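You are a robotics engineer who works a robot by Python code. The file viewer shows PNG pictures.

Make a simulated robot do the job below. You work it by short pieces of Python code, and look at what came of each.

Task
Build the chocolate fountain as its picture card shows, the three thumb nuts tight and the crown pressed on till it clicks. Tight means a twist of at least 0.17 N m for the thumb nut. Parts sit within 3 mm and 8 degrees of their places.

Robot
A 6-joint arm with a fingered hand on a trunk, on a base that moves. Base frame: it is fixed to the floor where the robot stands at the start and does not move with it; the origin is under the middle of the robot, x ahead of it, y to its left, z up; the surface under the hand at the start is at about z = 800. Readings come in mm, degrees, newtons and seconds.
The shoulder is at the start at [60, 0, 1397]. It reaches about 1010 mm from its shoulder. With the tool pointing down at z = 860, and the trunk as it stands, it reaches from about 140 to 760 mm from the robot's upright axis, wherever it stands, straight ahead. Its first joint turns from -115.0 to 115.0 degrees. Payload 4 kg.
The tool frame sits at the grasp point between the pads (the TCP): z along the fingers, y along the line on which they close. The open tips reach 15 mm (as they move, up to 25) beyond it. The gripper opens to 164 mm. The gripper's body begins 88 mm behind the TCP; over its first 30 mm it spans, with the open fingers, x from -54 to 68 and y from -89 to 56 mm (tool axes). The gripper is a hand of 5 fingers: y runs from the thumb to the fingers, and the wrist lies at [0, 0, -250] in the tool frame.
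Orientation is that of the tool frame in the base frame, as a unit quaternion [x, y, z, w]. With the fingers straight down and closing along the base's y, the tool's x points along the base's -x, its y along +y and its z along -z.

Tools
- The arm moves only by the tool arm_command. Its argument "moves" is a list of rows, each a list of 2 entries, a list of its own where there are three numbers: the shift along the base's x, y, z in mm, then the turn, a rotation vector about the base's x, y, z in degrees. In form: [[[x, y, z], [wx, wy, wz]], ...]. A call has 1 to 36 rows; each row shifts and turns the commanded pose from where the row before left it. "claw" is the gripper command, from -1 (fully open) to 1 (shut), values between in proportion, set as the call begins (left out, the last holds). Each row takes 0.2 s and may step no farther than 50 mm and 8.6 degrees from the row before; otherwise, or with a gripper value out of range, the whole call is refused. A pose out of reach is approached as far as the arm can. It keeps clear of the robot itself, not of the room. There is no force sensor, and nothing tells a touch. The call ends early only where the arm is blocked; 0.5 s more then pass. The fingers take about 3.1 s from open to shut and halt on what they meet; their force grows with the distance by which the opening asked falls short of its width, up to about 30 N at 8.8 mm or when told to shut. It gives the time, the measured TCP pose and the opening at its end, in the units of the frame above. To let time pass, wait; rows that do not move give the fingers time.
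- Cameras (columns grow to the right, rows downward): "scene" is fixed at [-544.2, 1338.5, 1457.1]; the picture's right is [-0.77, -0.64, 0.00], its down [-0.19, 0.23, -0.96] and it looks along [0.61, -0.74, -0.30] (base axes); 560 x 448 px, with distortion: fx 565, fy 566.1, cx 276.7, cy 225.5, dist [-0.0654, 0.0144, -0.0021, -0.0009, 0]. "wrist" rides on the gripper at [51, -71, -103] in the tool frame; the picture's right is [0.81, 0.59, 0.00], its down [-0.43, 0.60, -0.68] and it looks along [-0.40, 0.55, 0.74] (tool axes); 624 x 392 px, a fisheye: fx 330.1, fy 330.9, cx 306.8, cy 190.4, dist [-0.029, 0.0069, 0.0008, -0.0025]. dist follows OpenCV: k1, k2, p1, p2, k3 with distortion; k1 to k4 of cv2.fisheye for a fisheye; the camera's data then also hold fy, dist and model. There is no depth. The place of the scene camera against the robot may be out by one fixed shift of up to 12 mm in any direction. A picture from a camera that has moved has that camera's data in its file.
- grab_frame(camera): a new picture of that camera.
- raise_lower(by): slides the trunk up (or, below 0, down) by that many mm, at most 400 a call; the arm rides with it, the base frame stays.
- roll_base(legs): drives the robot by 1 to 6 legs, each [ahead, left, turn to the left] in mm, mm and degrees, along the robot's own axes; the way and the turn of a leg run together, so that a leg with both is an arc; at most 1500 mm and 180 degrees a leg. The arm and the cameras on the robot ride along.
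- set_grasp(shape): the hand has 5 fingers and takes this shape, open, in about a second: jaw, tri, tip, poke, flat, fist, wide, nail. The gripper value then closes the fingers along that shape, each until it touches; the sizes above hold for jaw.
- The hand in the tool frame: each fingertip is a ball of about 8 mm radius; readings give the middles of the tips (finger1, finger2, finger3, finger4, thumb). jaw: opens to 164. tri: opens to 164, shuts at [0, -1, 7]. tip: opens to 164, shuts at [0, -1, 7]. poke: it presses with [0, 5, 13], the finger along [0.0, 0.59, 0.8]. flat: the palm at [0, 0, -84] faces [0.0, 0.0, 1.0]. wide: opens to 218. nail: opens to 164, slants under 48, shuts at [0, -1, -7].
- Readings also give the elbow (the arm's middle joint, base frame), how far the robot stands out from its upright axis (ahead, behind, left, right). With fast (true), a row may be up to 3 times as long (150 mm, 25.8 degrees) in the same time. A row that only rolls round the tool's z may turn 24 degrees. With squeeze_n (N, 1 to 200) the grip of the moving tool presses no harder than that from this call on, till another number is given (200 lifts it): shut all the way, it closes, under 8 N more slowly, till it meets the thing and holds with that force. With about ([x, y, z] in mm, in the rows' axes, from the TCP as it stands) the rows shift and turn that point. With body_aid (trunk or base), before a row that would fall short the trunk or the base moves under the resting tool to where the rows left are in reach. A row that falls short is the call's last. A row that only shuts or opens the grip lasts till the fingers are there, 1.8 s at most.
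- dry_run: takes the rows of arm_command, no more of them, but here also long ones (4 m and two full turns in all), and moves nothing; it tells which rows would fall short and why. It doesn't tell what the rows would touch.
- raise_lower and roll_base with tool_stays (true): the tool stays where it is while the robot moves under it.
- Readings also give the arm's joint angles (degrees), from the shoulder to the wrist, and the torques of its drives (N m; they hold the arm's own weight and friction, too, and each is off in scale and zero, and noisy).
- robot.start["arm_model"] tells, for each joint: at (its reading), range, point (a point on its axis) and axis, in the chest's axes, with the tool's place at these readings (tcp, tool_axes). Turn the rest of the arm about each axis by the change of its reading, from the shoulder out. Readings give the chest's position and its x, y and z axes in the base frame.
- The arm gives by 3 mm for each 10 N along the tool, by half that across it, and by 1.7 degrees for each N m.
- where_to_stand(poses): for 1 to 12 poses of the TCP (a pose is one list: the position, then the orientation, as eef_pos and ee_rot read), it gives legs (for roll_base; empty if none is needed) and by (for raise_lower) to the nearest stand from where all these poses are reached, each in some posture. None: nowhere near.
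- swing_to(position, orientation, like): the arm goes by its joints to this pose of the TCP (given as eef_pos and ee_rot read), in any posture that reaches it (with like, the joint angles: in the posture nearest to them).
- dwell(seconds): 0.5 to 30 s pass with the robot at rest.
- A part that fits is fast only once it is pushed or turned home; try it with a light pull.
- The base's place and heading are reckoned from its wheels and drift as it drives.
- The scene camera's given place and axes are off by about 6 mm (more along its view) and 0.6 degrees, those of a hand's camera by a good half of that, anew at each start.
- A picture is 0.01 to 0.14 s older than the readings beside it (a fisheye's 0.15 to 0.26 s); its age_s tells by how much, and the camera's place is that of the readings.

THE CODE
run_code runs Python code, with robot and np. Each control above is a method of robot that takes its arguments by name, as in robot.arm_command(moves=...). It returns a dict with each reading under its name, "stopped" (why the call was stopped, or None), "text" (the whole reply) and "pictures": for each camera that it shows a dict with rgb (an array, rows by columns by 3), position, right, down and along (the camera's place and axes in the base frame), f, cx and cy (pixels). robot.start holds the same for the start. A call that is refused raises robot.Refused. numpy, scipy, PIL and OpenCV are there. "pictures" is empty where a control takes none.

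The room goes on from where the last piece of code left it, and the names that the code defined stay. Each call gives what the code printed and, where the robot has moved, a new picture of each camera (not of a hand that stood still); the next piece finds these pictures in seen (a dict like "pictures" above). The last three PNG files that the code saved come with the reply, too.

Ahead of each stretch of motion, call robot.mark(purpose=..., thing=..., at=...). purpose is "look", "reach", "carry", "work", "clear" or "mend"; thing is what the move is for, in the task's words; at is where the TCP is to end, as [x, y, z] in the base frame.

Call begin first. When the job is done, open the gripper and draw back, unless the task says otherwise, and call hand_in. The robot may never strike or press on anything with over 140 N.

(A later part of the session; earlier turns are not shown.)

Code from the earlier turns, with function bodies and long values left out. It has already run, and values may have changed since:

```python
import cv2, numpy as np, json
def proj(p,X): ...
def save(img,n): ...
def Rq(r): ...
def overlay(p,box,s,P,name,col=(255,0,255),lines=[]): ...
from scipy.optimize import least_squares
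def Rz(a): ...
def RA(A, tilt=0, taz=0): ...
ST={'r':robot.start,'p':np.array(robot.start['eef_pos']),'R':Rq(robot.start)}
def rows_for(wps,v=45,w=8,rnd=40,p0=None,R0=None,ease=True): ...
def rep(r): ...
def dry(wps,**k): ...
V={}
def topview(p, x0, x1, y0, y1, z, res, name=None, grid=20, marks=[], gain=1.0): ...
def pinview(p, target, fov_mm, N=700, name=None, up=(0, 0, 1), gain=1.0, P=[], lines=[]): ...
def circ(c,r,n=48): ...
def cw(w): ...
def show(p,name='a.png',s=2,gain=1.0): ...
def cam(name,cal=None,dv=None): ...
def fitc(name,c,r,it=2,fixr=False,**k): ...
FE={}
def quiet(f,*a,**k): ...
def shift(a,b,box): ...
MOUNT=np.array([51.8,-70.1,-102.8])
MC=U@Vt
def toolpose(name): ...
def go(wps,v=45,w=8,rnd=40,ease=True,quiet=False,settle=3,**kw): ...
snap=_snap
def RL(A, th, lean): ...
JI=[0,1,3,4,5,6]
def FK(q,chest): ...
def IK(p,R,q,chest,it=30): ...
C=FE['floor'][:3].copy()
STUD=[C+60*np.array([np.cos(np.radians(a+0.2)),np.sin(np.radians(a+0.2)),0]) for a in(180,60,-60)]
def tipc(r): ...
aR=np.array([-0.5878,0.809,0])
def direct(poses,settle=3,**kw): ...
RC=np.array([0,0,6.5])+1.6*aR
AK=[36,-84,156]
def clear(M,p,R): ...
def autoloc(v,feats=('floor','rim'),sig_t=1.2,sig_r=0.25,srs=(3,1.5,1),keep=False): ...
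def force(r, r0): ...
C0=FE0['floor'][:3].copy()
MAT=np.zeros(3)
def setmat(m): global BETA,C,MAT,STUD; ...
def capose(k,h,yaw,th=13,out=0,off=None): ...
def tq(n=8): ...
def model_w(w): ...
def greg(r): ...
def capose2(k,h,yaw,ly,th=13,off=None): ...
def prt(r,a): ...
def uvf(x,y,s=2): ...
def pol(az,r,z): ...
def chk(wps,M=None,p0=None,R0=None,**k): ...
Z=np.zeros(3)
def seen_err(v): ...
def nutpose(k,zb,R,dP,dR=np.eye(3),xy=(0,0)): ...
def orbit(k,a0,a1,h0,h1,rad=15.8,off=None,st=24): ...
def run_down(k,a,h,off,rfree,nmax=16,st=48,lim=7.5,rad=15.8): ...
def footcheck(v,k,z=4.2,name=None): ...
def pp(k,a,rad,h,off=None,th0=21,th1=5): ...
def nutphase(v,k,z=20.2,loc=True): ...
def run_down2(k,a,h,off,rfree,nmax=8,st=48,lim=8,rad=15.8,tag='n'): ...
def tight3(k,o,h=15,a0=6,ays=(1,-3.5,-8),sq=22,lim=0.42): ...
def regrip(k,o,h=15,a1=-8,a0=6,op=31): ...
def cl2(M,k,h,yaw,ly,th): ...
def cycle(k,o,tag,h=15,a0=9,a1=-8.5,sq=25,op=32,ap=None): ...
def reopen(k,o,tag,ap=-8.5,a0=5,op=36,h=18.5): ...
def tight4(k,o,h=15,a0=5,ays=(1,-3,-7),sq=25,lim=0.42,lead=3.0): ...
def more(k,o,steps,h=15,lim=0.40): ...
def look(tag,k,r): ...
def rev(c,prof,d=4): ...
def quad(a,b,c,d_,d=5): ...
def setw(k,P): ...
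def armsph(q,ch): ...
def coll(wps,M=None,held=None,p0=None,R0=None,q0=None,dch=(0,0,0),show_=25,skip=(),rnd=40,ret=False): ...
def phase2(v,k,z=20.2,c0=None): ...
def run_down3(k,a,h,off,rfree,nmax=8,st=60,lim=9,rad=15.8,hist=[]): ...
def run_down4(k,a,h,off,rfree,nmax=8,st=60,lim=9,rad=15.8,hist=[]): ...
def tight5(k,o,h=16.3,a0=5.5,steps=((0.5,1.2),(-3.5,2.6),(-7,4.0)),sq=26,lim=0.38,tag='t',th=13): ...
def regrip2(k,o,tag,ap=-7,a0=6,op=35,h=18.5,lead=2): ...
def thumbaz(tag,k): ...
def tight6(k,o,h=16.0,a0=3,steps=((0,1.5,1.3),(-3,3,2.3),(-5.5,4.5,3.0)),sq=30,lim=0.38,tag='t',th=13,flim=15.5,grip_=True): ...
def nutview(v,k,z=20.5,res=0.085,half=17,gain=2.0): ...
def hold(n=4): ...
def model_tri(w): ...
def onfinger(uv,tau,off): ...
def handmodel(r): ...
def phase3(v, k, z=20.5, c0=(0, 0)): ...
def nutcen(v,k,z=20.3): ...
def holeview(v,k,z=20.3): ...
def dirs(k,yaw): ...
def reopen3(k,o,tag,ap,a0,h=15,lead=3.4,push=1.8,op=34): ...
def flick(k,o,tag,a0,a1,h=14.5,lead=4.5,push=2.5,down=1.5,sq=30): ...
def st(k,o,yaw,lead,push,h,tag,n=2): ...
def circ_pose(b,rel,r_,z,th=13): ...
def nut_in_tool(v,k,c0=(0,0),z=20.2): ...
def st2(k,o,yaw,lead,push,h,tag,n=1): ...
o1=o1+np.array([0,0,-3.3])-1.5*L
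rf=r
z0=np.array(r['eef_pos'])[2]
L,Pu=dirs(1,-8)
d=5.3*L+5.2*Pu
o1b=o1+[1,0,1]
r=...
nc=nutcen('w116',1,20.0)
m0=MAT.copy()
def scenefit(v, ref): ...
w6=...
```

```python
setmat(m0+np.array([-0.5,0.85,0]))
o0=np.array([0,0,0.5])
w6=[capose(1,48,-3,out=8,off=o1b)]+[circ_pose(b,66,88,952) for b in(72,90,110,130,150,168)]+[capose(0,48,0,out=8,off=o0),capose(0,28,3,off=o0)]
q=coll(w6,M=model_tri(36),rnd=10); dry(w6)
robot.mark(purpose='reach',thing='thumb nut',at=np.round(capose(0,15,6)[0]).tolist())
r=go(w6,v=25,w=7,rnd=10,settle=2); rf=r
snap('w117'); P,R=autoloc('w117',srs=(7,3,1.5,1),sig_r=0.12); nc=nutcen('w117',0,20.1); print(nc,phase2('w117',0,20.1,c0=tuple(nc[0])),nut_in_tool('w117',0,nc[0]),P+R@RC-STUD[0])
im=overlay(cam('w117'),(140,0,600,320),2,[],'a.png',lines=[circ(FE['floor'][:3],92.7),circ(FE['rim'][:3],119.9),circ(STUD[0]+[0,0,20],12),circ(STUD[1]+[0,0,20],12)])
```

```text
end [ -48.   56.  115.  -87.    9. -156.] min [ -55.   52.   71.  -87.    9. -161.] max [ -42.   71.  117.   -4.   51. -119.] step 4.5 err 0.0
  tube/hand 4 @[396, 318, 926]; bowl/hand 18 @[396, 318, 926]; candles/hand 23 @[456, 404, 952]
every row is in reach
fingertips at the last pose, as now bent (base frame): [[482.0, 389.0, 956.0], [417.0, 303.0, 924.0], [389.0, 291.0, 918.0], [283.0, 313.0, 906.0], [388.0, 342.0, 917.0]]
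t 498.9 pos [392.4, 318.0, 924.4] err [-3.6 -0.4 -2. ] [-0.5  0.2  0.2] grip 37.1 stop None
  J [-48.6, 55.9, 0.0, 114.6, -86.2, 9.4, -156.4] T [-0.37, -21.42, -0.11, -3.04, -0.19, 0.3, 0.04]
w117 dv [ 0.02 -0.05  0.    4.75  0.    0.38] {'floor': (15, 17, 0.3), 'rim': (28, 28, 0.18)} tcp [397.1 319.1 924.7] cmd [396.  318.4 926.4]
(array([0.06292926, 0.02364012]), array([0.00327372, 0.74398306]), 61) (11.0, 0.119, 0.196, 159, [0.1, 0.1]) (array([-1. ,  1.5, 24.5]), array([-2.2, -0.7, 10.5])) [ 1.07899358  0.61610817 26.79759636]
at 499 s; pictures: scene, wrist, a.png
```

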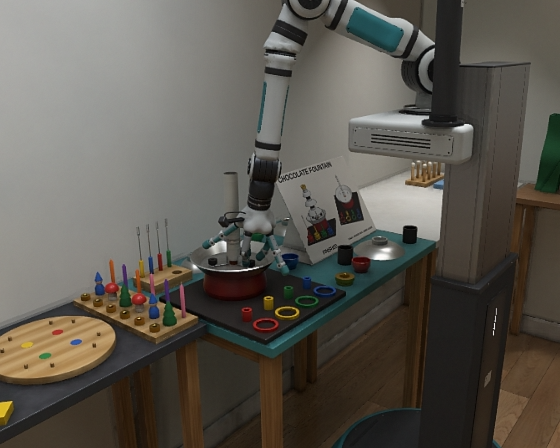

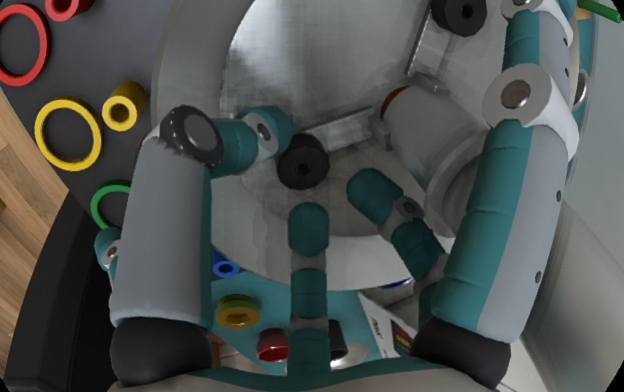

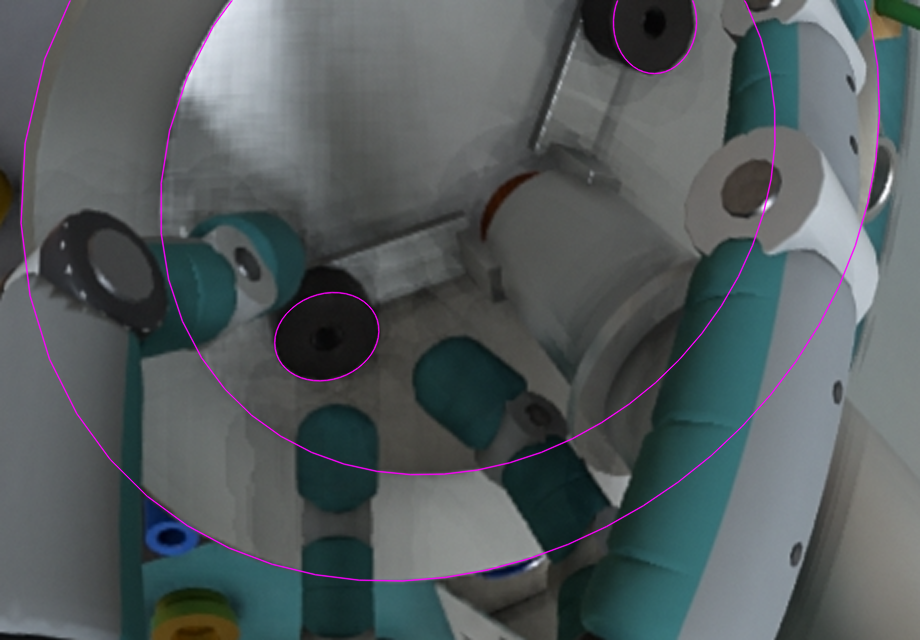

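```python
o0=o0-np.array([1.1,0.6,-1.2]); L,Pu=dirs(0,6)
robot.mark(purpose='work',thing='thumb nut',at=np.round(capose(0,15,-8)[0]).tolist())
r=direct([capose(0,21,5.5,off=o0-1.0*L),capose(0,15.3,5.5,off=o0-1.0*L)],settle=2,quiet=True); rf=r
snap('w118'); P,R=quiet(autoloc,'w118',srs=(7,3,1.5,1),sig_r=0.12); ring=P+R@RC-STUD[0]; print(ring,thumbaz('w118',0))
if np.hypot(*ring[:2])<3 and ring[2]<17:
  r=robot.arm_command(moves=[[[0,0,0],[0,0,0]]],claw=1,squeeze_n=30); ST['r']=r; prt(r,6); z0=np.array(r['eef_pos'])[2]
  for i,(y,l,pu,h) in enumerate([(3.5,1.5,4.3,14.7),(-0.5,3.0,5.0,14.4),(-4.5,3.9,5.2,14.4),(-8,4.4,5.2,14.4)]):
    F,T,e=st2(0,o0,y,l,pu,h,'t0n%d'%i,n=1 if i<2 else 2)
    if np.hypot(*F[:2])>20.5 or ST['r']['eef_pos'][2]>z0+2.5 or (i>1 and T<0.1): break
```

```text
[-0.13340694  0.9835184  15.52592176] (111.2, 26.5)
6 [1.29, -21.76, -0.27, -3.19, -0.13, 0.86, 0.1] err [-1.3 -0.3 -1.7] tip az [ 0. -1. -0.  0.  0.] [ 2.2  6.1  6.7 -0.2  6.3]
3.5 j7 [-0.2] lead N 3.1 push N 12.7 Fz -3.6 centre [-0.1 -0.4] net -0.26
3.5 [5.64, -21.58, -0.97, -2.2, 0.54, 3.49, -0.2] err [-4.1  0.6 -1.5] tip az [ 0. -3. -0.  0.  0.] [5.6 6.6 5.6 4.1 5.6]
-0.5 j7 [0.21] lead N 10.0 push N 13.6 Fz -0.3 centre [-0.4  0. ] net 0.16
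-0.5 [7.3, -22.4, -0.21, -3.82, -0.03, 4.45, 0.21] err [-5.5  1.  -1.4] tip az [ 0. -3. -3.  0.  0.] [5.6 6.1 5.  5.1 5.6]
-4.5 j7 [0.2, 0.15] lead N 5.4 push N 9.6 Fz -1.1 centre [-3.1 -1.1] net 0.14
-4.5 [4.38, -21.28, -0.48, -2.18, -0.01, 3.08, 0.15] err [-1.5  1.8 -3.1] tip az [0. 0. 6. 0. 0.] [5.6 4.4 5.3 5.1 5.6]
-8 j7 [0.07, 0.11] lead N 6.2 push N 9.6 Fz -1.7 centre [-3.9 -0.9] net 0.07
-8 [5.17, -21.9, -0.62, -1.97, -0.11, 3.13, 0.11] err [-1.7  2.  -3.2] tip az [ 0. -2.  4.  0.  0.] [5.6 3.8 5.3 5.1 5.6]
at 506 s; pictures: scene, wrist
```

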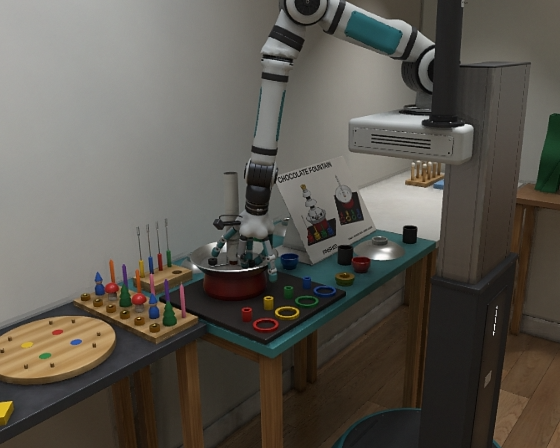

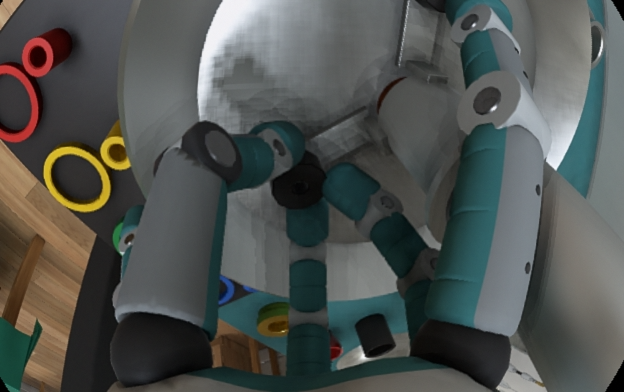

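```python
L,Pu=dirs(0,-8); d=4.4*L+5.2*Pu; L6,_=dirs(0,6); ob=o0-2.6*L6
r=direct([capose(0,14.5,-8,off=o0+0.5*d),capose(0,15,-8,off=o0+0.15*d),capose(0,15.5,-4,off=o0),capose(0,15.5,2,off=ob),capose(0,15.5,6,off=ob)],settle=2,claw=cw(36),quiet=True); rf=r
snap('w119'); P,R=quiet(autoloc,'w119',srs=(7,3,1.5,1),sig_r=0.12); nc=nutcen('w119',0,20.1); print(nc,phase2('w119',0,20.1,c0=tuple(nc[0])),phase3('w119',0,20.1,c0=tuple(nc[0])),P+R@RC-STUD[0],thumbaz('w119',0),r['fingertips'])
```

```text
(array([-0.19813927, -0.95506971]), array([-0.06405144,  0.77965258]), 45) (10.5, 0.114, 0.185, 144, [-0.1, -0.7]) (9.0, 0.104, 0.188, 136, [-0.2, -0.2]) [-1.53553804 -0.79587987 16.68894413] (115.6, 26.0) [[111.3, -35.2, -9.0], [15.0, 21.2, 6.1], [-14.2, 21.4, 7.7], [-111.0, -35.5, -8.9], [0.5, -26.1, 6.1]]
at 507 s; pictures: scene, wrist
```

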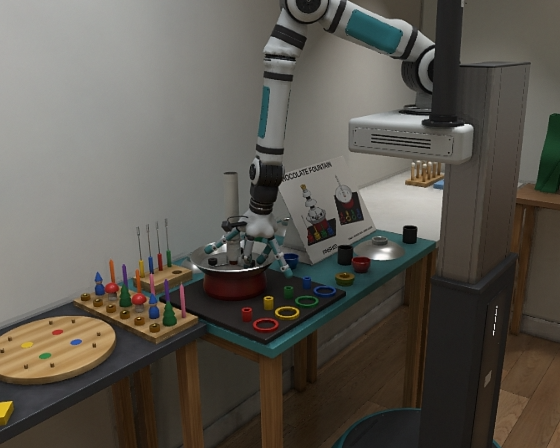

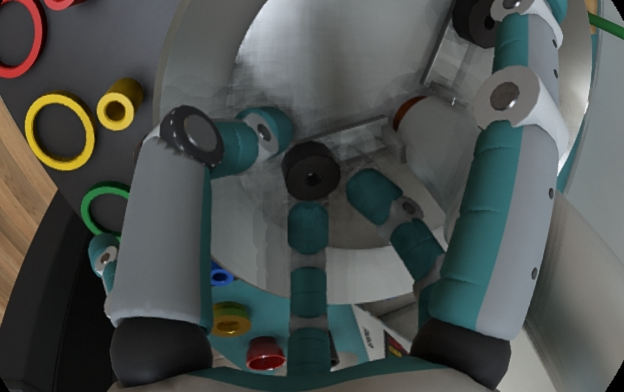

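```python
o0b=o0+np.array([0,0,-1.0])
r=direct([capose(0,15.3,6,off=o0b-2.6*L6)],settle=0,quiet=True); rf=r
r=robot.arm_command(moves=[[[0,0,0],[0,0,0]]],claw=1,squeeze_n=30); ST['r']=r; prt(r,6); z0=np.array(r['eef_pos'])[2]
for i,(y,l,pu,h) in enumerate([(2,0.3,4.0,14.7),(-2,1.6,4.6,14.4),(-5.5,2.5,4.8,14.4),(-8,3.2,4.8,14.4)]):
    F,T,e=st2(0,o0b,y,l,pu,h,'t0m%d'%i,n=1 if i<2 else 2)
    if np.hypot(*F[:2])>21 or ST['r']['eef_pos'][2]>z0+2.5 or (i>1 and T<0.12): break
```

```text
6 [0.73, -21.87, -0.32, -3.12, -0.07, 0.73, 0.0] err [-1.5 -0.3 -3.6] tip az [ 0. -2. -3.  0.  1.] [ 0.9  5.9  6.9 -3.2  4.9]
2 j7 [0.2] lead N 3.8 push N 7.8 Fz -4.8 centre [ 0.8 -0.3] net 0.14
2 [5.08, -23.45, -0.18, -3.42, -0.14, 2.54, 0.2] err [-3.4  1.4 -1.9] tip az [ 0. -1. -3. -0. -0.] [2.5 5.7 6.7 3.  6. ]
-2 j7 [0.18] lead N 7.1 push N 8.7 Fz -5.3 centre [ 1.6 -0. ] net 0.11
-2 [5.78, -24.31, -0.04, -4.87, -0.1, 3.18, 0.18] err [-4.5  1.5 -1.6] tip az [ 0. -6. -3.  0. -0.] [2.5 5.6 6.7 4.4 6. ]
-5.5 j7 [0.36, 0.22] lead N 9.7 push N 10.3 Fz -8.3 centre [ 1.6 -0. ] net 0.22
-5.5 [6.35, -25.39, -0.26, -5.99, -0.06, 3.96, 0.22] err [-5.3  1.4 -1.1] tip az [ 0. -6. -3.  0. -0.] [2.5 5.6 6.7 4.4 6. ]
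-8 j7 [0.42, 0.33] lead N 11.0 push N 9.2 Fz -6.6 centre [ 1.7 -0.1] net 0.30
-8 [6.73, -25.4, -0.55, -6.04, -0.2, 3.78, 0.33] err [-6.1  2.  -0.3] tip az [ 0. -6. -1.  0. -0.] [2.5 5.6 7.  4.4 6. ]
at 512 s; pictures: scene, wrist
```

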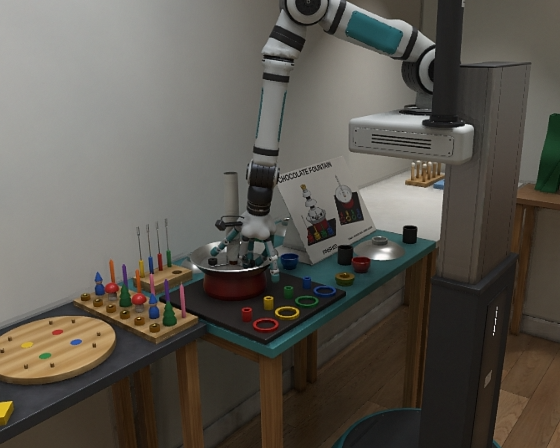

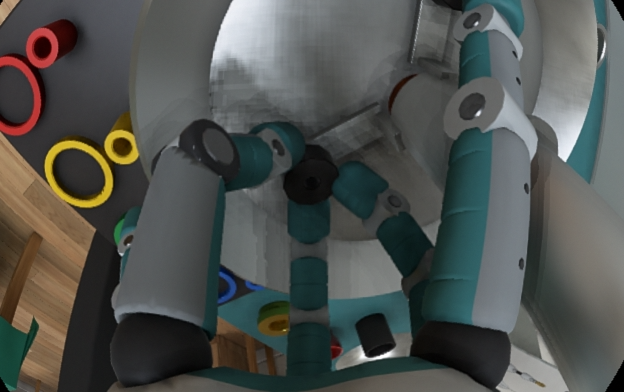

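```python
robot.mark(purpose='clear',thing='thumb nut',at=np.round(pol(185,150,975)).tolist())
L,Pu=dirs(0,-8); d=3.2*L+4.8*Pu
r=direct([capose(0,14.5,-8,off=o0b+0.5*d),capose(0,15,-8,off=o0b+0.1*d),capose(0,20,-6,off=o0-L),capose(0,28,-4,off=o0-L)],settle=2,claw=cw(36),quiet=True); print(r['fingertips'],r['joint angles'])
snap('w120'); P,R=quiet(autoloc,'w120',srs=(7,3,1.5,1),sig_r=0.12); nc=nutcen('w120',0,20.1); print(phase2('w120',0,20.1,c0=tuple(nc[0])))
snap('s120','scene'); scenefit('s120','s66')
a,_=pinview(cam('w2'),[310,-225,820],220,N=520,gain=1.3); b,_=pinview(cam('w6'),[310,-225,820],220,N=520,gain=1.3); c,_=pinview(cam('w106'),[691,247,825],130,N=520,gain=1.3); d_,_=pinview(cam('s120'),[310,-225,820],220,N=520,gain=1.3)
save(np.vstack([np.hstack([a[:520,:520],b[:520,:520]]),np.hstack([c[:520,:520],d_[:520,:520]])]),'a.png')
e,_=pinview(cam('w66'),[490,-70,940],300,N=900,gain=1.2); save(e,'b.png')
```

```text
[[107.4, -34.4, -4.6], [15.0, 20.8, 6.7], [-14.8, 21.2, 6.9], [-112.0, -35.5, -10.2], [0.4, -25.9, 6.9]] [-49.0, 55.7, 0.0, 114.3, -77.3, 10.6, -157.7]
(10.5, 0.102, 0.199, 148, [0.3, -2.6])
move [-0.6   0.85 -0.06] res [ 0.07 -0.07 -0.03 -0.05 -0.11  0.07  0.08  0.03 -0.    0.05]
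at 514 s; pictures: scene, wrist, a.png, b.png
```

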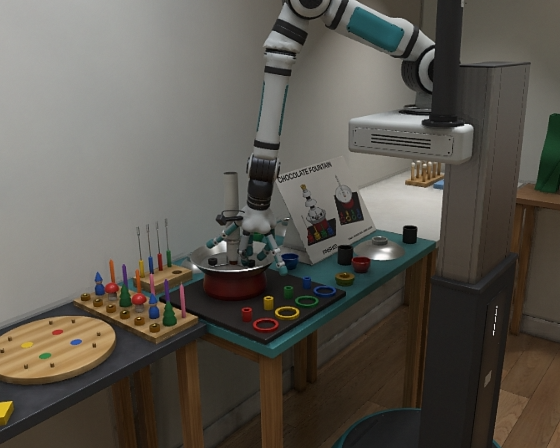

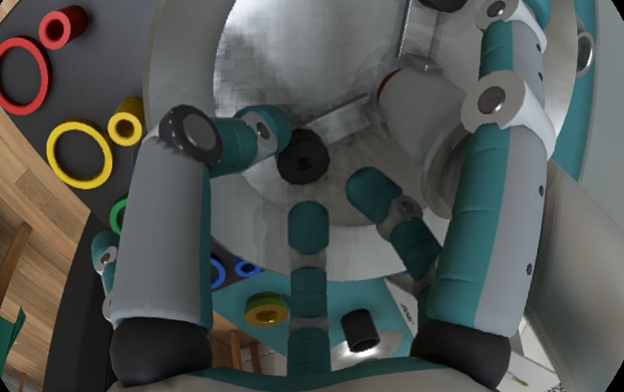

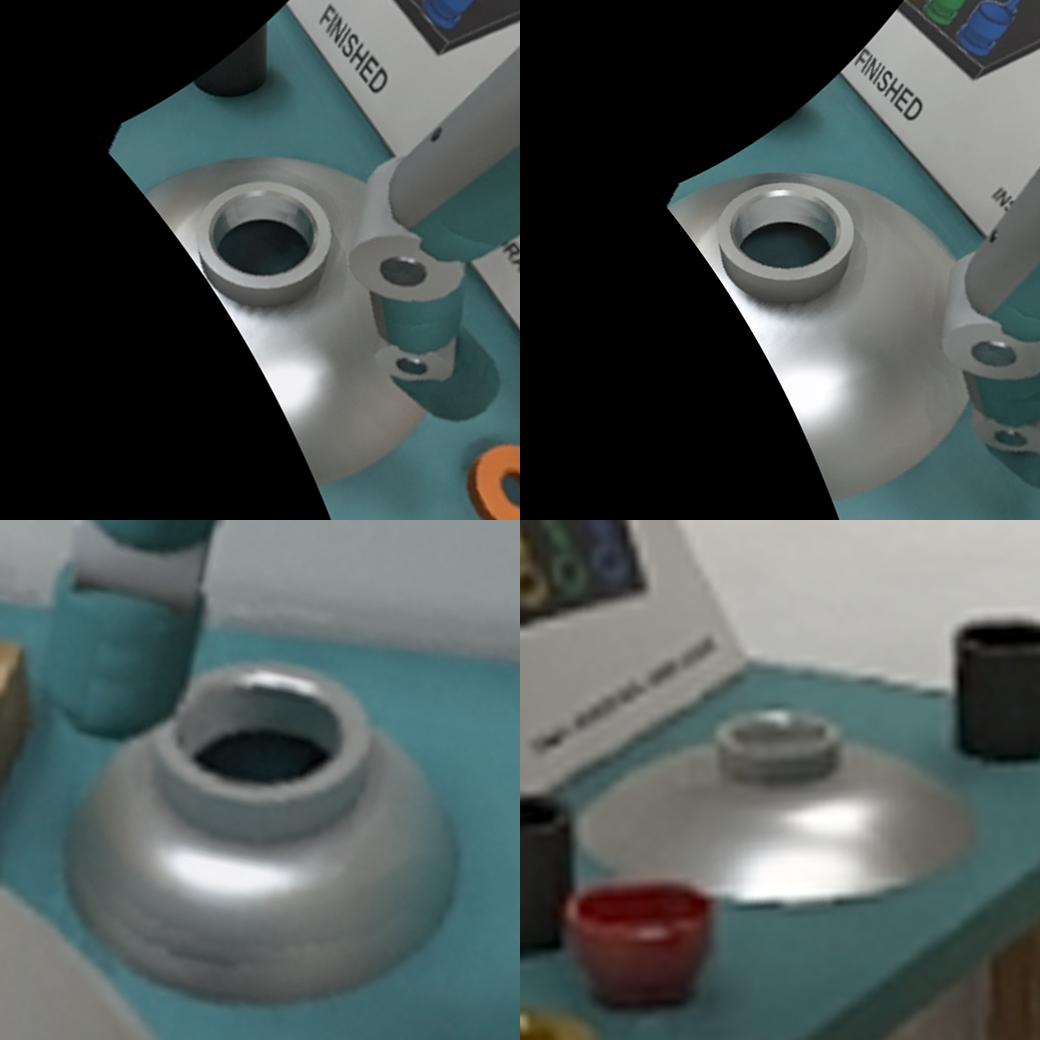

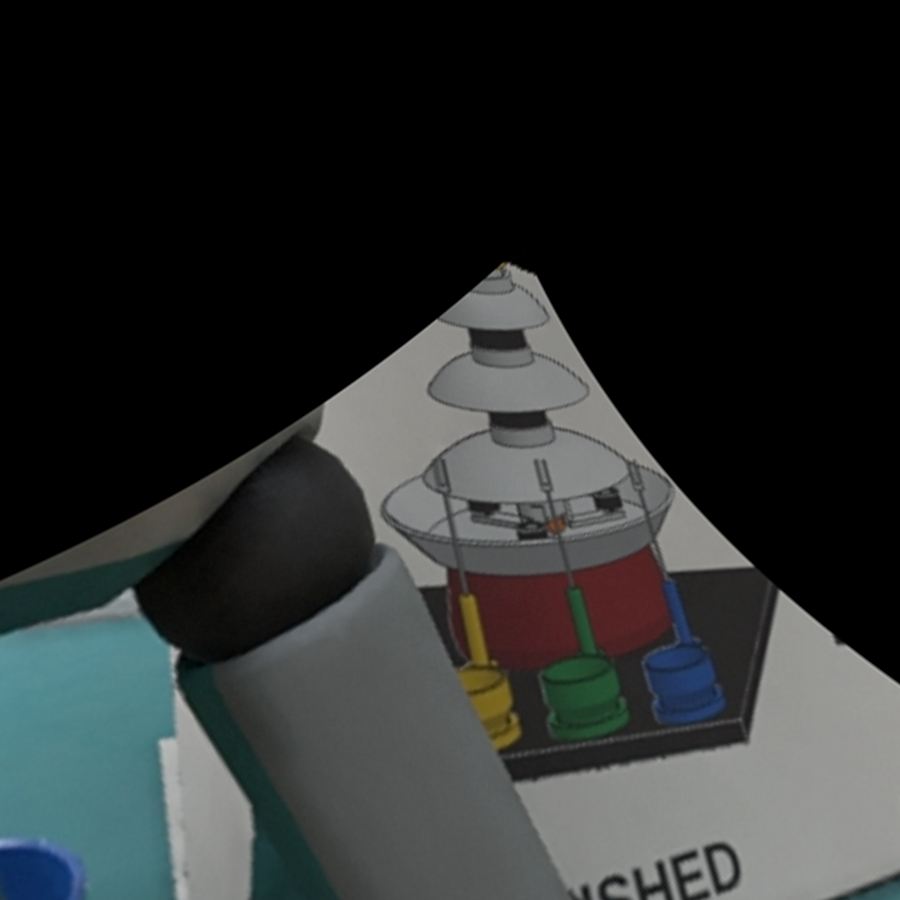

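```python
def azA(r): a=Rq(r)@aR; return np.degrees(np.arctan2(a[1],a[0]))
for v in('w24','w25','w26','w27','w28','w30','w31'):
    r_=V[v]['r']; P,R=toolpose(v); print(v,r_['eef_pos'],np.round(P,1),'A',round(azA(r_),1),np.round(tipc(r_)[0],1),r_['grip_width'],np.round(Rq(r_)[:,2],3))
print(C0,C,MAT)
sc=cam('s120')
a,_=pinview(sc,[C[0],C[1],1060],300,N=600,gain=1.2,lines=[circ(np.r_[C[:2],1141],18.5),circ(np.r_[C[:2],957],25)]); 
sc0=cam('s66'); a,_=pinview(sc0,[C[0],C[1],1120],90,N=500,gain=1.2,lines=[circ(np.r_[C[:2]+[0.5,-0.85],1141],18.5)])
b,_=pinview(sc,[310,-225,820],220,N=500,gain=1.3,lines=[circ([310,-225,840],25.5),circ([310,-225,800],85)])
c,_=pinview(sc,[347,-62,830],100,N=500,gain=1.5,lines=[circ([347,-62,856],25),circ([347,-62,800],25)]); d_,_=pinview(sc,[278,-372,830],100,N=500,gain=1.5,lines=[circ([278,-372,856],25),circ([278,-372,800],25)])
save(np.vstack([np.hstack([a[:500,:500],b[:500,:500]]),np.hstack([c[:500,:500],d_[:500,:500]])]),'a.png')
```

```text
w24 [693.0, 91.6, 1028.1] [ 692.8   91.7 1027.5] A -5.0 [0.5 0.2 6.5] 57.9 [ 0.002 -0.001 -1.   ]
w25 [696.3, 89.8, 1061.3] [ 696.9   91.4 1061.6] A -5.0 [ 0.5 -0.5  6.3] 35.7 [ 0.002 -0.001 -1.   ]
w26 [473.7, 304.3, 1375.4] [ 474.6  304.1 1374. ] A -3.2 [ 0.5 -0.3  6. ] 35.7 [ 0.002 -0.001 -1.   ]
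w27 [466.5, 302.5, 1144.6] [ 466.4  302.9 1143.9] A -3.2 [ 1.  -0.7  6. ] 35.7 [-0.     0.012 -1.   ]
w28 [471.3, 301.8, 1136.5] [ 471.2  302.4 1136.6] A -3.6 [ 1.  -0.7  6. ] 35.7 [-0.006  0.017 -1.   ]
w30 [472.0, 302.7, 1131.5] [ 472.6  302.1 1132.9] A -3.7 [-0.2 -0.2  5.9] 36.1 [-0.009  0.016 -1.   ]
w31 [471.1, 302.7, 1118.3] [ 471.6  302.8 1118.4] A -3.6 [-0.2 -0.2  5.9] 36.1 [-0.008  0.014 -1.   ]
[472.42477428 302.44209738 891.47525122] [457.12477428 316.59209738 891.47525122] [-15.3   14.15  -0.8 ]
at 514 s; pictures: a.png
```

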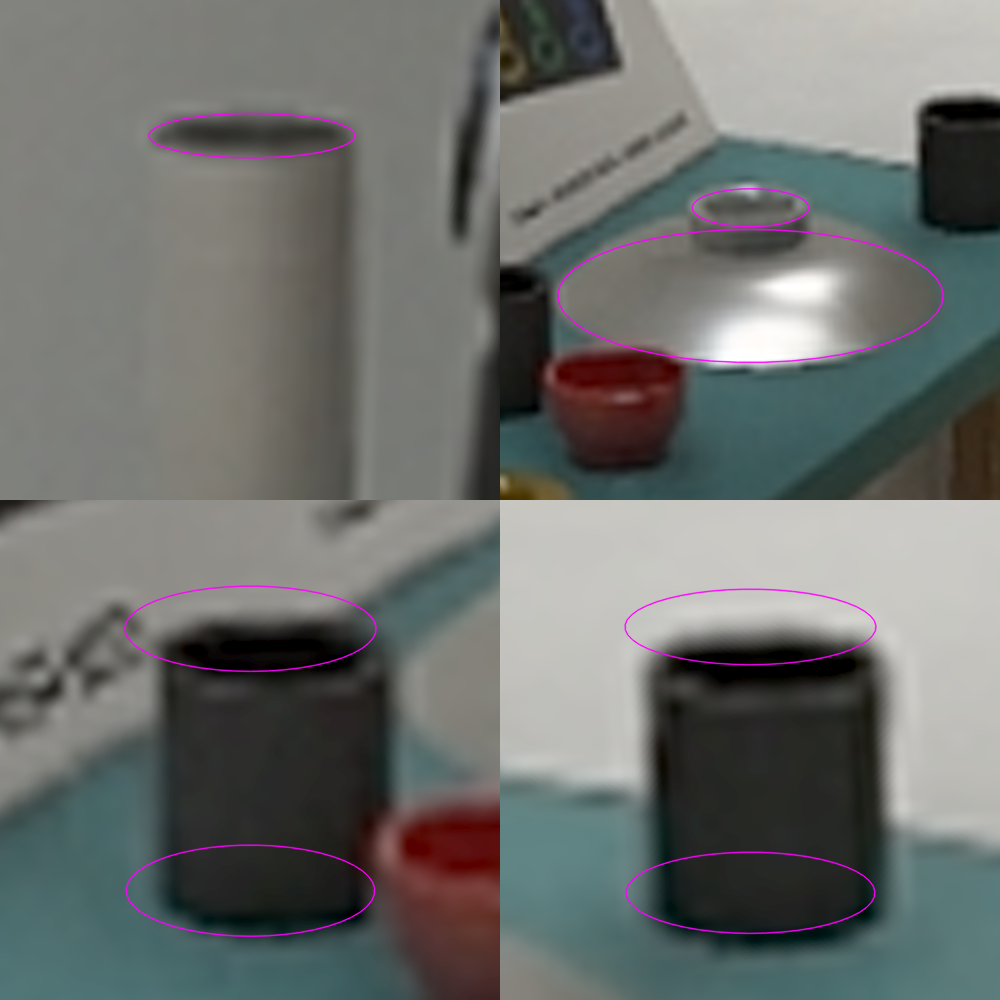

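```python
import inspect
print(RC,aR,MOUNT,MC)
p=snap('s_t0','scene'); save(cv2.resize(p['rgb'],None,fx=2,fy=2,interpolation=cv2.INTER_CUBIC),'a.png')
```

```text
[-0.94048  1.2944   6.5    ] [-0.5878  0.809   0.    ] [  51.8  -70.1 -102.8] [[ 8.09013073e-01  5.87790649e-01  2.88453496e-05]
 [-4.32641971e-01  5.95505452e-01 -6.76900422e-01]
 [-3.97892916e-01  5.47608811e-01  7.36074601e-01]]
at 514 s; pictures: a.png
```

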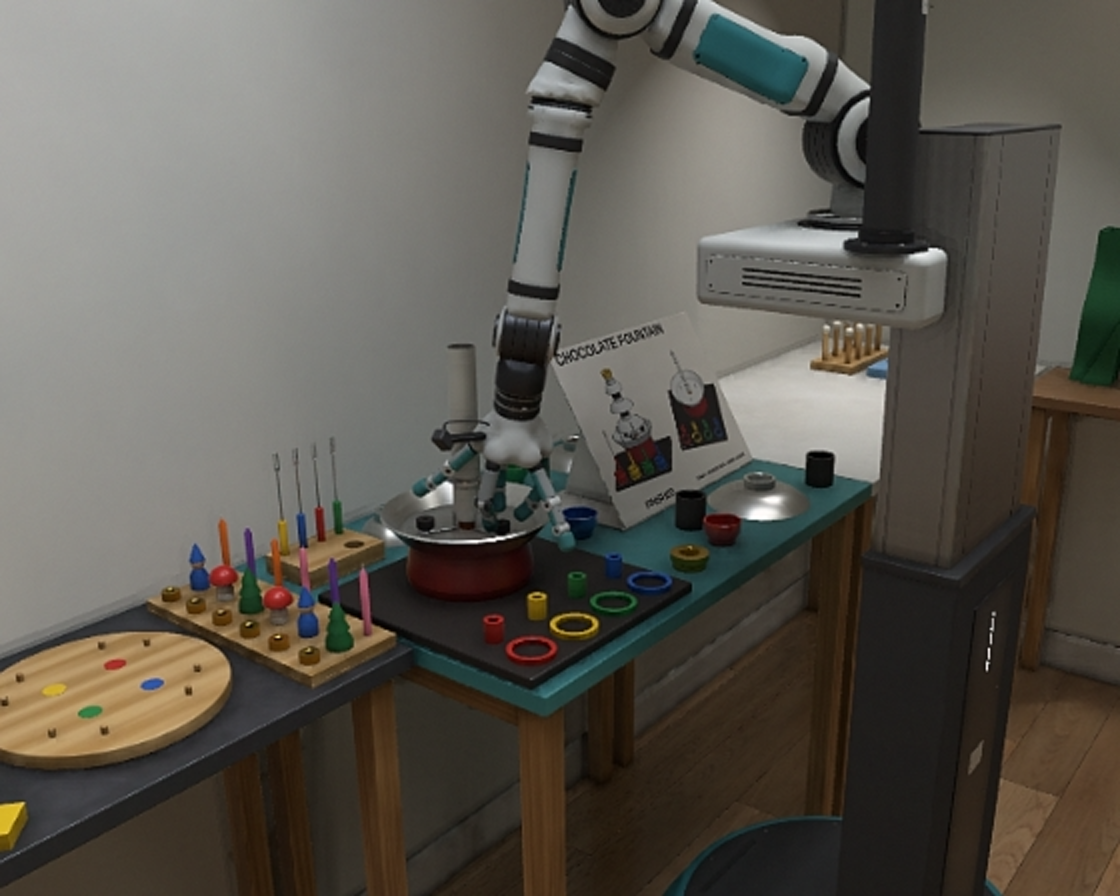

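```python
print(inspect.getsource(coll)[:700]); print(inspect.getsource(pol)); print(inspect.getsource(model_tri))
p1=capose(0,50,-3,out=8)
wps=[p1,(pol(185,150,985),RL(AK[0]+MAT[2]-3,10,185)),(np.array([290,240,1000.]),RL(235,8,200))]
q=coll(wps,M=handmodel(ST['r']),show_=60)
print([np.round(w[0]) for w in wps])
for A in (0,45,90,135):
    wp2=[(np.array([300,100,1000.]),RL((235+A)/2+30,4,180)),(np.array([300,-100,980.]),RA(A+40)),(np.array([310,-225,930.]),RA(A))]
    print(A); coll(wp2,M=model_w(100),p0=wps[-1][0],R0=wps[-1][1],q0=q,show_=60)
```

```text
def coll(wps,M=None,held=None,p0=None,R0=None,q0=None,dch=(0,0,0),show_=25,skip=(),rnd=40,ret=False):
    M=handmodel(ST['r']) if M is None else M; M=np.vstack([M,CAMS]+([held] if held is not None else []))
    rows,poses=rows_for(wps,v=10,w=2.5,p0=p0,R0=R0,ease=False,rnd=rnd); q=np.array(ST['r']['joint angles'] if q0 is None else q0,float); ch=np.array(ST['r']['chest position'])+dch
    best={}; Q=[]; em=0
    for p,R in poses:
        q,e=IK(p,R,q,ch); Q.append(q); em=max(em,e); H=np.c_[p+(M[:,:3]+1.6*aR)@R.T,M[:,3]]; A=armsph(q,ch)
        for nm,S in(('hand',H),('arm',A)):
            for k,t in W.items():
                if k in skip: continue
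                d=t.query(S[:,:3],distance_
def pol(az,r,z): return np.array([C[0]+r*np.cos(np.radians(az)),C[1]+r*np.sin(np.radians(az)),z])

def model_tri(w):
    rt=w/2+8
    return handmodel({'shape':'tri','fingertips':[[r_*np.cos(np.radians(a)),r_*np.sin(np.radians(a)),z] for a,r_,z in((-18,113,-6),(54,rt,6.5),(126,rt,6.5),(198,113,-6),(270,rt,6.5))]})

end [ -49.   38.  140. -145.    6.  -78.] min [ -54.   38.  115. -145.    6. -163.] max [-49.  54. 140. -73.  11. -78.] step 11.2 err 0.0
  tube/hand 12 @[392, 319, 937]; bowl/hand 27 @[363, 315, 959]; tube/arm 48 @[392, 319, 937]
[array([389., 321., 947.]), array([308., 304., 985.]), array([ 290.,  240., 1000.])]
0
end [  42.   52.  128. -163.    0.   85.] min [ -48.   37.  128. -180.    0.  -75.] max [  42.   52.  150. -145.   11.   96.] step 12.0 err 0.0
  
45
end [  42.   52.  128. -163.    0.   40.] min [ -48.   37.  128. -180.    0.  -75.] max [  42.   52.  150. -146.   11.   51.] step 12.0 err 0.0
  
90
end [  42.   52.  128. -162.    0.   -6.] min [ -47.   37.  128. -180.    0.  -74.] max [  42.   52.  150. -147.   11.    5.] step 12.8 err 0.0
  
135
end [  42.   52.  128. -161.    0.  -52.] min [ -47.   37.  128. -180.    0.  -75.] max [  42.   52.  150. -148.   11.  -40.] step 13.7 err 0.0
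at 514 s; pictures: none, as the robot has not moved
```

```python
am=robot.start['arm_model']; print(am)
ch=np.array(ST['r']['chest position'])
for nm,xy,zs in [('big',(310,-225),(842,870,900,950,1000)),('sp2',(275,-378),(840,900,960)),('sp1',(344,-66),(840,900,960)),('crown',(257,71),(822,900)),('mid',(687,-214),(840,900,1100)),('small',(691,247),(835,900,1100)),('tube',(456,317),(1050,1150,1200))]:
    out=[]
    for z in zs:
        j1=-np.degrees(np.arctan2(xy[1],xy[0]-60))
        q,e=IK(np.array([*xy,z],float),RA(0),np.array([j1,55,0,100,0,25,-80+j1]),ch); out.append((z,round(180-q[1]-q[3],1),np.round(q[[0,4,6]]).tolist(),round(e,1)))
    print(nm,out)
```

```text
{'at': [20.17, 33.7, 0.0, 116.84, 0.0, 29.43, -110.17], 'range': [[-112.0, 112.0], [-18.0, 155.0], [0.0, 0.0], [2.0, 147.0], [-164.0, 164.0], [-81.0, 81.0], [-172.0, 172.0]], 'point': [[58.2, -0.3, -99.6], [58.1, -0.3, 0.4], [113.1, -20.5, 88.5], [271.9, -79.0, 272.6], [363.6, -112.6, 179.2], [490.8, -159.2, -60.0], [490.9, -159.2, -130.0]], 'axis': [[0.0014, 0.0002, -1.0], [0.3448, 0.9387, 0.0007], [0.0, 0.0, 0.0], [0.3448, 0.9387, 0.0007], [0.4629, -0.1694, -0.8701], [0.3448, 0.9387, 0.0007], [0.0018, 0.0001, -1.0]], 'slides': [False, False, False, False, False, False, False], 'tcp': [491.3, -159.2, -310.0], 'tool_axes': [[-1.0, 0.0, -0.0018], [0.0, 1.0, 0.0001], [0.0018, 0.0001, -1.0]]}
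big [(842, np.float64(-5.7), [42.0, 1.0, -79.0], np.float64(0.0)), (870, np.float64(-4.3), [42.0, 1.0, -79.0], np.float64(0.0)), (900, np.float64(-2.5), [42.0, 1.0, -80.0], np.float64(0.0)), (950, np.float64(1.6), [42.0, -2.0, -76.0], np.float64(0.0)), (1000, np.float64(6.8), [42.0, -1.0, -78.0], np.float64(0.0))]
sp2 [(840, np.float64(7.9), [61.0, -1.0, -96.0], np.float64(0.0)), (900, np.float64(10.7), [61.0, -0.0, -96.0], np.float64(0.0)), (960, np.float64(14.8), [60.0, -0.0, -96.0], np.float64(0.0))]
sp1 [(840, np.float64(-12.4), [14.0, 0.0, -50.0], np.float64(0.0)), (900, np.float64(-9.0), [14.0, 0.0, -50.0], np.float64(0.0)), (960, np.float64(-3.6), [14.0, 1.0, -50.0], np.float64(0.0))]
crown [(822, np.float64(-25.9), [-19.0, -0.0, -17.0], np.float64(0.0)), (900, np.float64(-22.2), [-19.0, -0.0, -17.0], np.float64(0.0))]
mid [(840, np.float64(44.8), [19.0, -0.0, -55.0], np.float64(0.0)), (900, np.float64(44.2), [19.0, -0.0, -55.0], np.float64(0.0)), (1100, np.float64(53.5), [19.0, -0.0, -55.0], np.float64(0.0))]
small [(835, np.float64(48.9), [-21.0, 0.0, -15.0], np.float64(0.0)), (900, np.float64(47.0), [-21.0, 0.0, -15.0], np.float64(0.0)), (1100, np.float64(55.5), [-21.0, 0.0, -15.0], np.float64(0.0))]
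tube [(1050, np.float64(30.2), [-38.0, 0.0, 2.0], np.float64(0.0)), (1150, np.float64(40.6), [-38.0, 0.0, 2.0], np.float64(0.0)), (1200, np.float64(46.5), [-38.0, 0.0, 2.0], np.float64(0.0))]
at 514 s; pictures: none, as the robot has not moved
```

```python
def wpose(p,j5,j6,j7,q=None,ch=None):
    ch=np.array(ST['r']['chest position']) if ch is None else ch
    j1=-np.degrees(np.arctan2(p[1],p[0]-60)); 
    f=lambda x: FK(np.array([x[0],x[1],0,x[2],j5,j6,j7]),ch)[0]-p
    s=least_squares(f,[j1,50,120]); x=s.x; q=np.array([x[0],x[1],0,x[2],j5,j6,j7]); P,R=FK(q,ch)[:2]
    return (np.array(p,float),R),q
def AofR(R):
    d=R@aR; return np.degrees(np.arctan2(d[1],d[0]))
def tiltof(R): return np.degrees(np.arccos(-R[2,2])), np.degrees(np.arctan2(-R[1,2],-R[0,2]))
p1=capose(0,50,-3,out=8)
wps=[p1,(pol(186,140,980),RL(AK[0]+MAT[2]-5,11,185))]
q=coll(wps,show_=60)
for P,a,b,c in [((300,200,975),-55,9,-158),((315,60,965),-20,8,-158),((320,-90,950),0,6,-156)]:
    w,qq=wpose(np.array(P,float),a,b,c); wps.append(w); print(P,np.round(qq),round(AofR(w[1])),np.round(tiltof(w[1])))
wps.append((np.array([310,-225,905.]),RA(80)))
q=coll(wps,show_=60)
rows,poses=rows_for(wps,45,8,40); print(len(rows))
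qq=np.array(ST['r']['joint angles'],float)
for P,R in poses:
    qq,e=IK(P,R,qq,ch); print(np.round(P),round(AofR(R)),np.round(qq[JI]))
```

```text
end [ -54.   44.  129.  -92.    8. -137.] min [ -54.   44.  115.  -92.    8. -162.] max [ -49.   55.  129.  -73.   11. -137.] step 3.4 err 0.0
  tube/hand 12 @[392, 319, 936]; bowl/hand 27 @[367, 315, 957]; tube/arm 48 @[392, 319, 936]
(300, 200, 975) [ -45.   44.    0.  134.  -55.    9. -158.] -138 [  8. 111.]
(315, 60, 965) [ -15.   46.    0.  137.  -20.    8. -158.] 157 [10. 31.]
(320, -90, 950) [  20.   48.    0.  134.    0.    6. -156.] 100 [  8. -20.]
end [  42.   56.  126. -178.    2.   20.] min [ -53.   44.  115. -178.    0. -162.] max [ 42.  56. 137.  -1.  11.  20.] step 48.4 err 0.0
  tube/hand 12 @[392, 319, 937]; bowl/hand 27 @[363, 314, 959]; card/hand 41 @[310, -225, 905]; big/hand 48 @[310, -225, 905]; tube/arm 48 @[392, 319, 937]
25
[386. 320. 947.] -111 [ -50.   53.  116.  -73.   11. -162.]
[348. 310. 966.] -113 [ -52.   48.  123.  -83.    9. -149.]
[321. 292. 977.] -115 [ -53.   45.  129.  -91.    8. -137.]
[311. 263. 978.] -123 [ -51.   44.  131.  -77.    8. -145.]
[306. 232. 977.] -130 [ -49.   44.  133.  -65.    9. -152.]
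[302. 204. 975.] -138 [ -45.   44.  134.  -53.    9. -160.]
[302. 183. 974.] -146 [ -42.   44.  135.  -52.    9. -156.]
[304. 166. 973.] -154 [ -39.   44.  136.  -49.    8. -155.]
[305. 149. 971.] -162 [ -36.   44.  136.  -45.    8. -154.]
[307. 132. 970.] -170 [ -32.   44.  136.  -41.    8. -154.]
[309. 115. 969.] -178 [ -28.   45.  137.  -36.    8. -154.]
[311.  98. 968.] 174 [ -24.   45.  137.  -31.    8. -155.]
[313.  81. 966.] 166 [ -20.   45.  137.  -26.    8. -156.]
[314.  63. 965.] 158 [ -16.   46.  137.  -21.    8. -158.]
[316.  43. 963.] 150 [ -11.   46.  137.  -20.    7. -156.]
[316.  22. 961.] 142 [  -6.   46.  137.  -19.    7. -154.]
[317.   1. 959.] 134 [  -1.   47.  137.  -17.    6. -153.]
[318. -20. 957.] 126 [   4.   47.  137.  -14.    6. -152.]
[318. -41. 955.] 118 [   9.   47.  136.  -11.    6. -153.]
[319. -62. 953.] 110 [  14.   48.  135.   -6.    6. -154.]
[319. -85. 950.] 103 [  19.   48.  134.   -2.    6. -155.]
[ 318. -119.  940.] 96 [  25.   50.  133.   -6.    4. -151.]
[ 315. -161.  926.] 89 [  32.   52.  131.  -32.    1. -126.]
[ 312. -204.  912.] 83 [  39.   55.  128. -167.    1.    9.]
[ 310. -225.  905.] 80 [  42.   56.  126. -178.    2.   20.]
at 514 s; pictures: none, as the robot has not moved
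```

```python
wps=wps[:5]
_,qe=wpose(np.array([310,-225,897.]),0,-3,-150)
for u in (0.25,0.5,0.75):
    P=np.array([320,-90,950.])*(1-u)+u*np.array([310,-225,897.])
    w,qq=wpose(P,0,6*(1-u)+u*(-2.8),-156); wps.append(w)
wps.append((np.array([310,-225,897.]),RA(77)))
q=coll(wps,show_=60)
rows,poses=rows_for(wps,45,8,40); print(len(rows))
qq=np.array(ST['r']['joint angles'],float)
for P,R in poses:
    qq,e=IK(P,R,qq,ch)
    if P[1]<-50: print(np.round(P),round(AofR(R)),np.round(qq[JI],1))
print(robot.dry_run(moves=rows)['text'][:600])
```

```text
end [  42.   58.  125.    1.   -3. -157.] min [ -53.   44.  115.  -97.   -3. -162.] max [  42.   58.  137.    2.   11. -133.] step 5.9 err 0.0
  tube/hand 12 @[392, 319, 937]; bowl/hand 27 @[363, 314, 959]; card/hand 37 @[310, -225, 897]; big/hand 40 @[310, -225, 897]; tube/arm 48 @[392, 319, 937]
26
[319. -68. 952.] 108 [  14.9   47.9  135.    -5.     5.7 -154.6]
[320. -89. 949.] 101 [  19.5   48.4  133.9   -0.8    5.9 -155.8]
[ 317. -125.  936.] 93 [ 2.650e+01  5.070e+01  1.321e+02 -1.000e-01  3.700e+00 -1.559e+02]
[ 314. -165.  921.] 87 [  33.4   53.5  129.6   -1.     1.1 -155. ]
[ 311. -205.  905.] 80 [  39.6   56.3  126.6    1.8   -1.5 -157.6]
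[ 310. -225.  897.] 77 [  42.4   57.7  124.9    1.5   -2.6 -156.8]
every row is in reach
fingertips at the last pose, as now bent (base frame): [[225.0, -299.0, 901.0], [287.0, -213.0, 889.0], [315.0, -201.0, 889.0], [427.0, -215.0, 906.0], [320.0, -250.0, 889.0]]
at 514 s; pictures: scene, wrist
```

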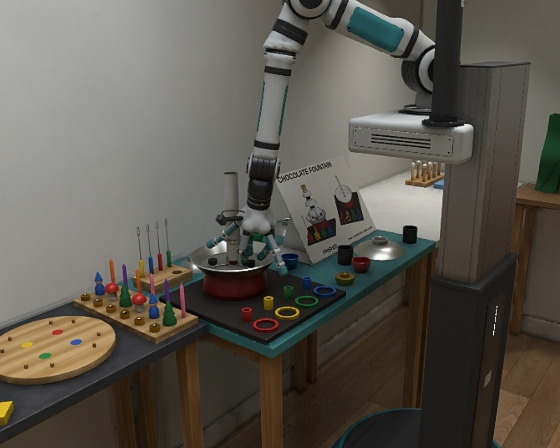

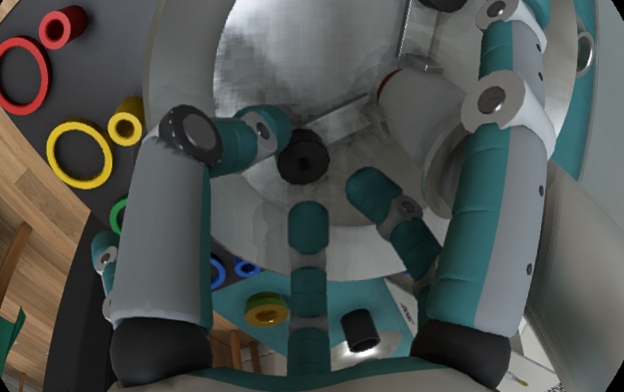

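```python
robot.mark(purpose='reach',thing='big tier',at=[310,-225,842])
r=go(wps,v=42,w=8,settle=2)
p=snap('t1'); show(p,'a.png',2,1.2)
```

```text
t 520.5 pos [307.0, -226.7, 895.6] err [-3.  -1.7 -1.4] [0.2 0.3 0.2] grip 35.8 stop None
  J [42.7, 57.7, 0.0, 125.4, -0.6, -2.8, -155.3] T [-0.5, -18.43, -0.89, -1.17, -0.2, -0.05, 0.09]
at 521 s; pictures: scene, wrist, a.png
```

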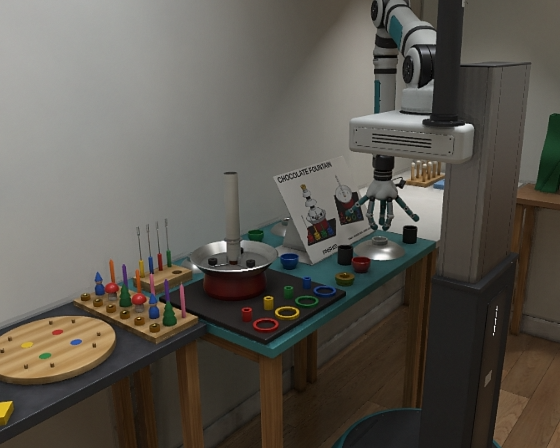

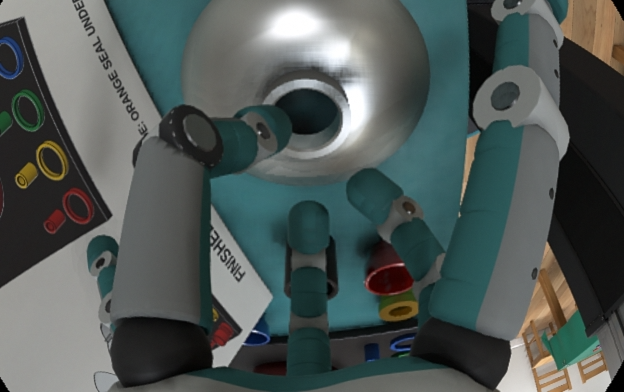

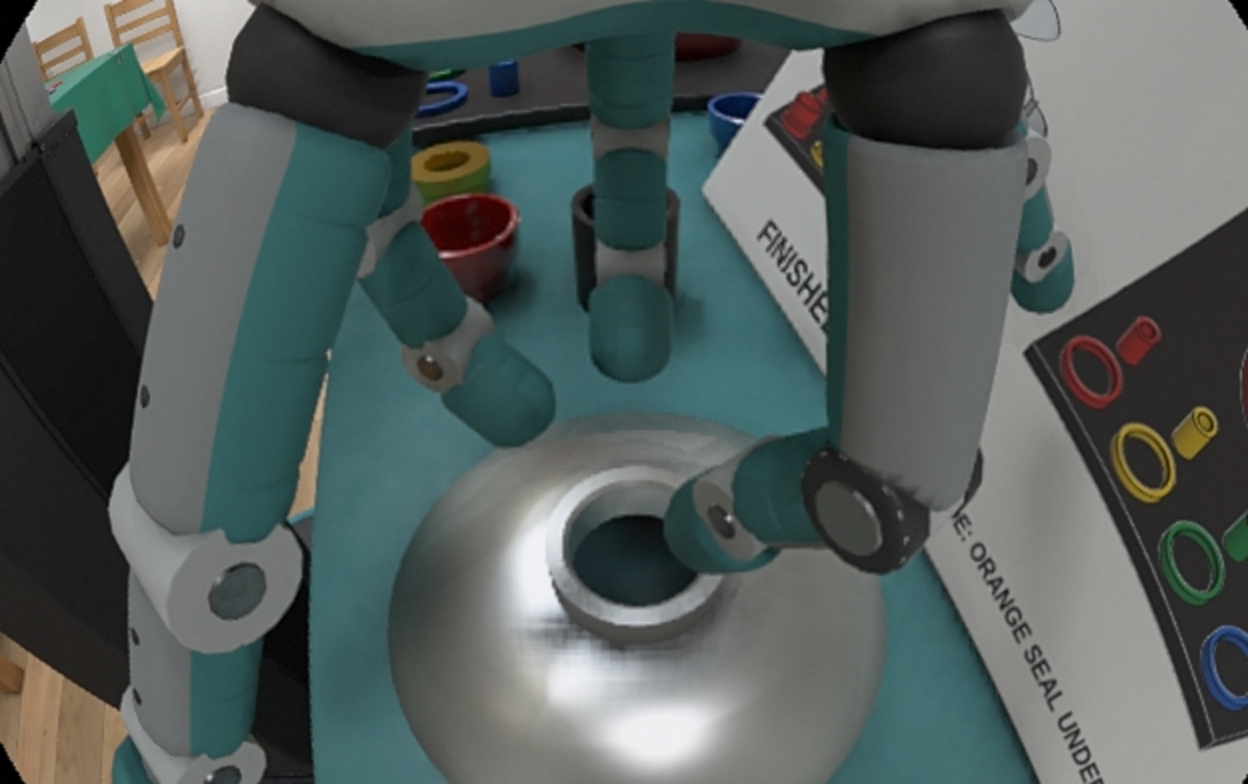

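```python
r=robot.set_grasp(shape='jaw'); ST['r']=r; rep(r)
p=snap('t2'); show(p,'a.png',2,1.2)
print(toolpose('t2')[0])
uv,c0,r0=fitc('t2',(310,-225,800.5),85,sr=8,it=3,step=4)
for z in (836,840,844):
    uv,c1,r1=fitc('t2',(c0[0],c0[1],z),25.5,sr=3.5,it=3,step=5)
topview(cam('t2'),c0[0]-50,c0[0]+50,c0[1]-50,c0[1]+50,840,0.15,'b.png',marks=[(c0[0],c0[1],25.5),(c0[0],c0[1],20.5)])
```

```text
t 521.4 pos [307.4, -226.3, 895.8] err [-2.6 -1.3 -1.2] [0.2 0.3 0.2] grip 155.1 stop None
  J [42.6, 57.7, 0.0, 125.4, -0.7, -2.8, -155.1] T [-0.01, -19.03, -0.08, -0.7, -0.22, 0.0, 0.0]
[ 308.35129759 -224.78805591  897.25526667]
t2 c [ 309.92 -222.55  800.5 ] r 85.54 n 63 / 64 mad 0.24
t2 c [ 309.93 -222.04  836.  ] r 24.43 n 50 / 50 mad 0.47
t2 c [ 310.24 -221.57  840.  ] r 26.3 n 61 / 66 mad 0.09
t2 c [ 309.72 -223.87  844.  ] r 25.65 n 63 / 66 mad 0.09
at 522 s; pictures: scene, wrist, a.png, b.png
```

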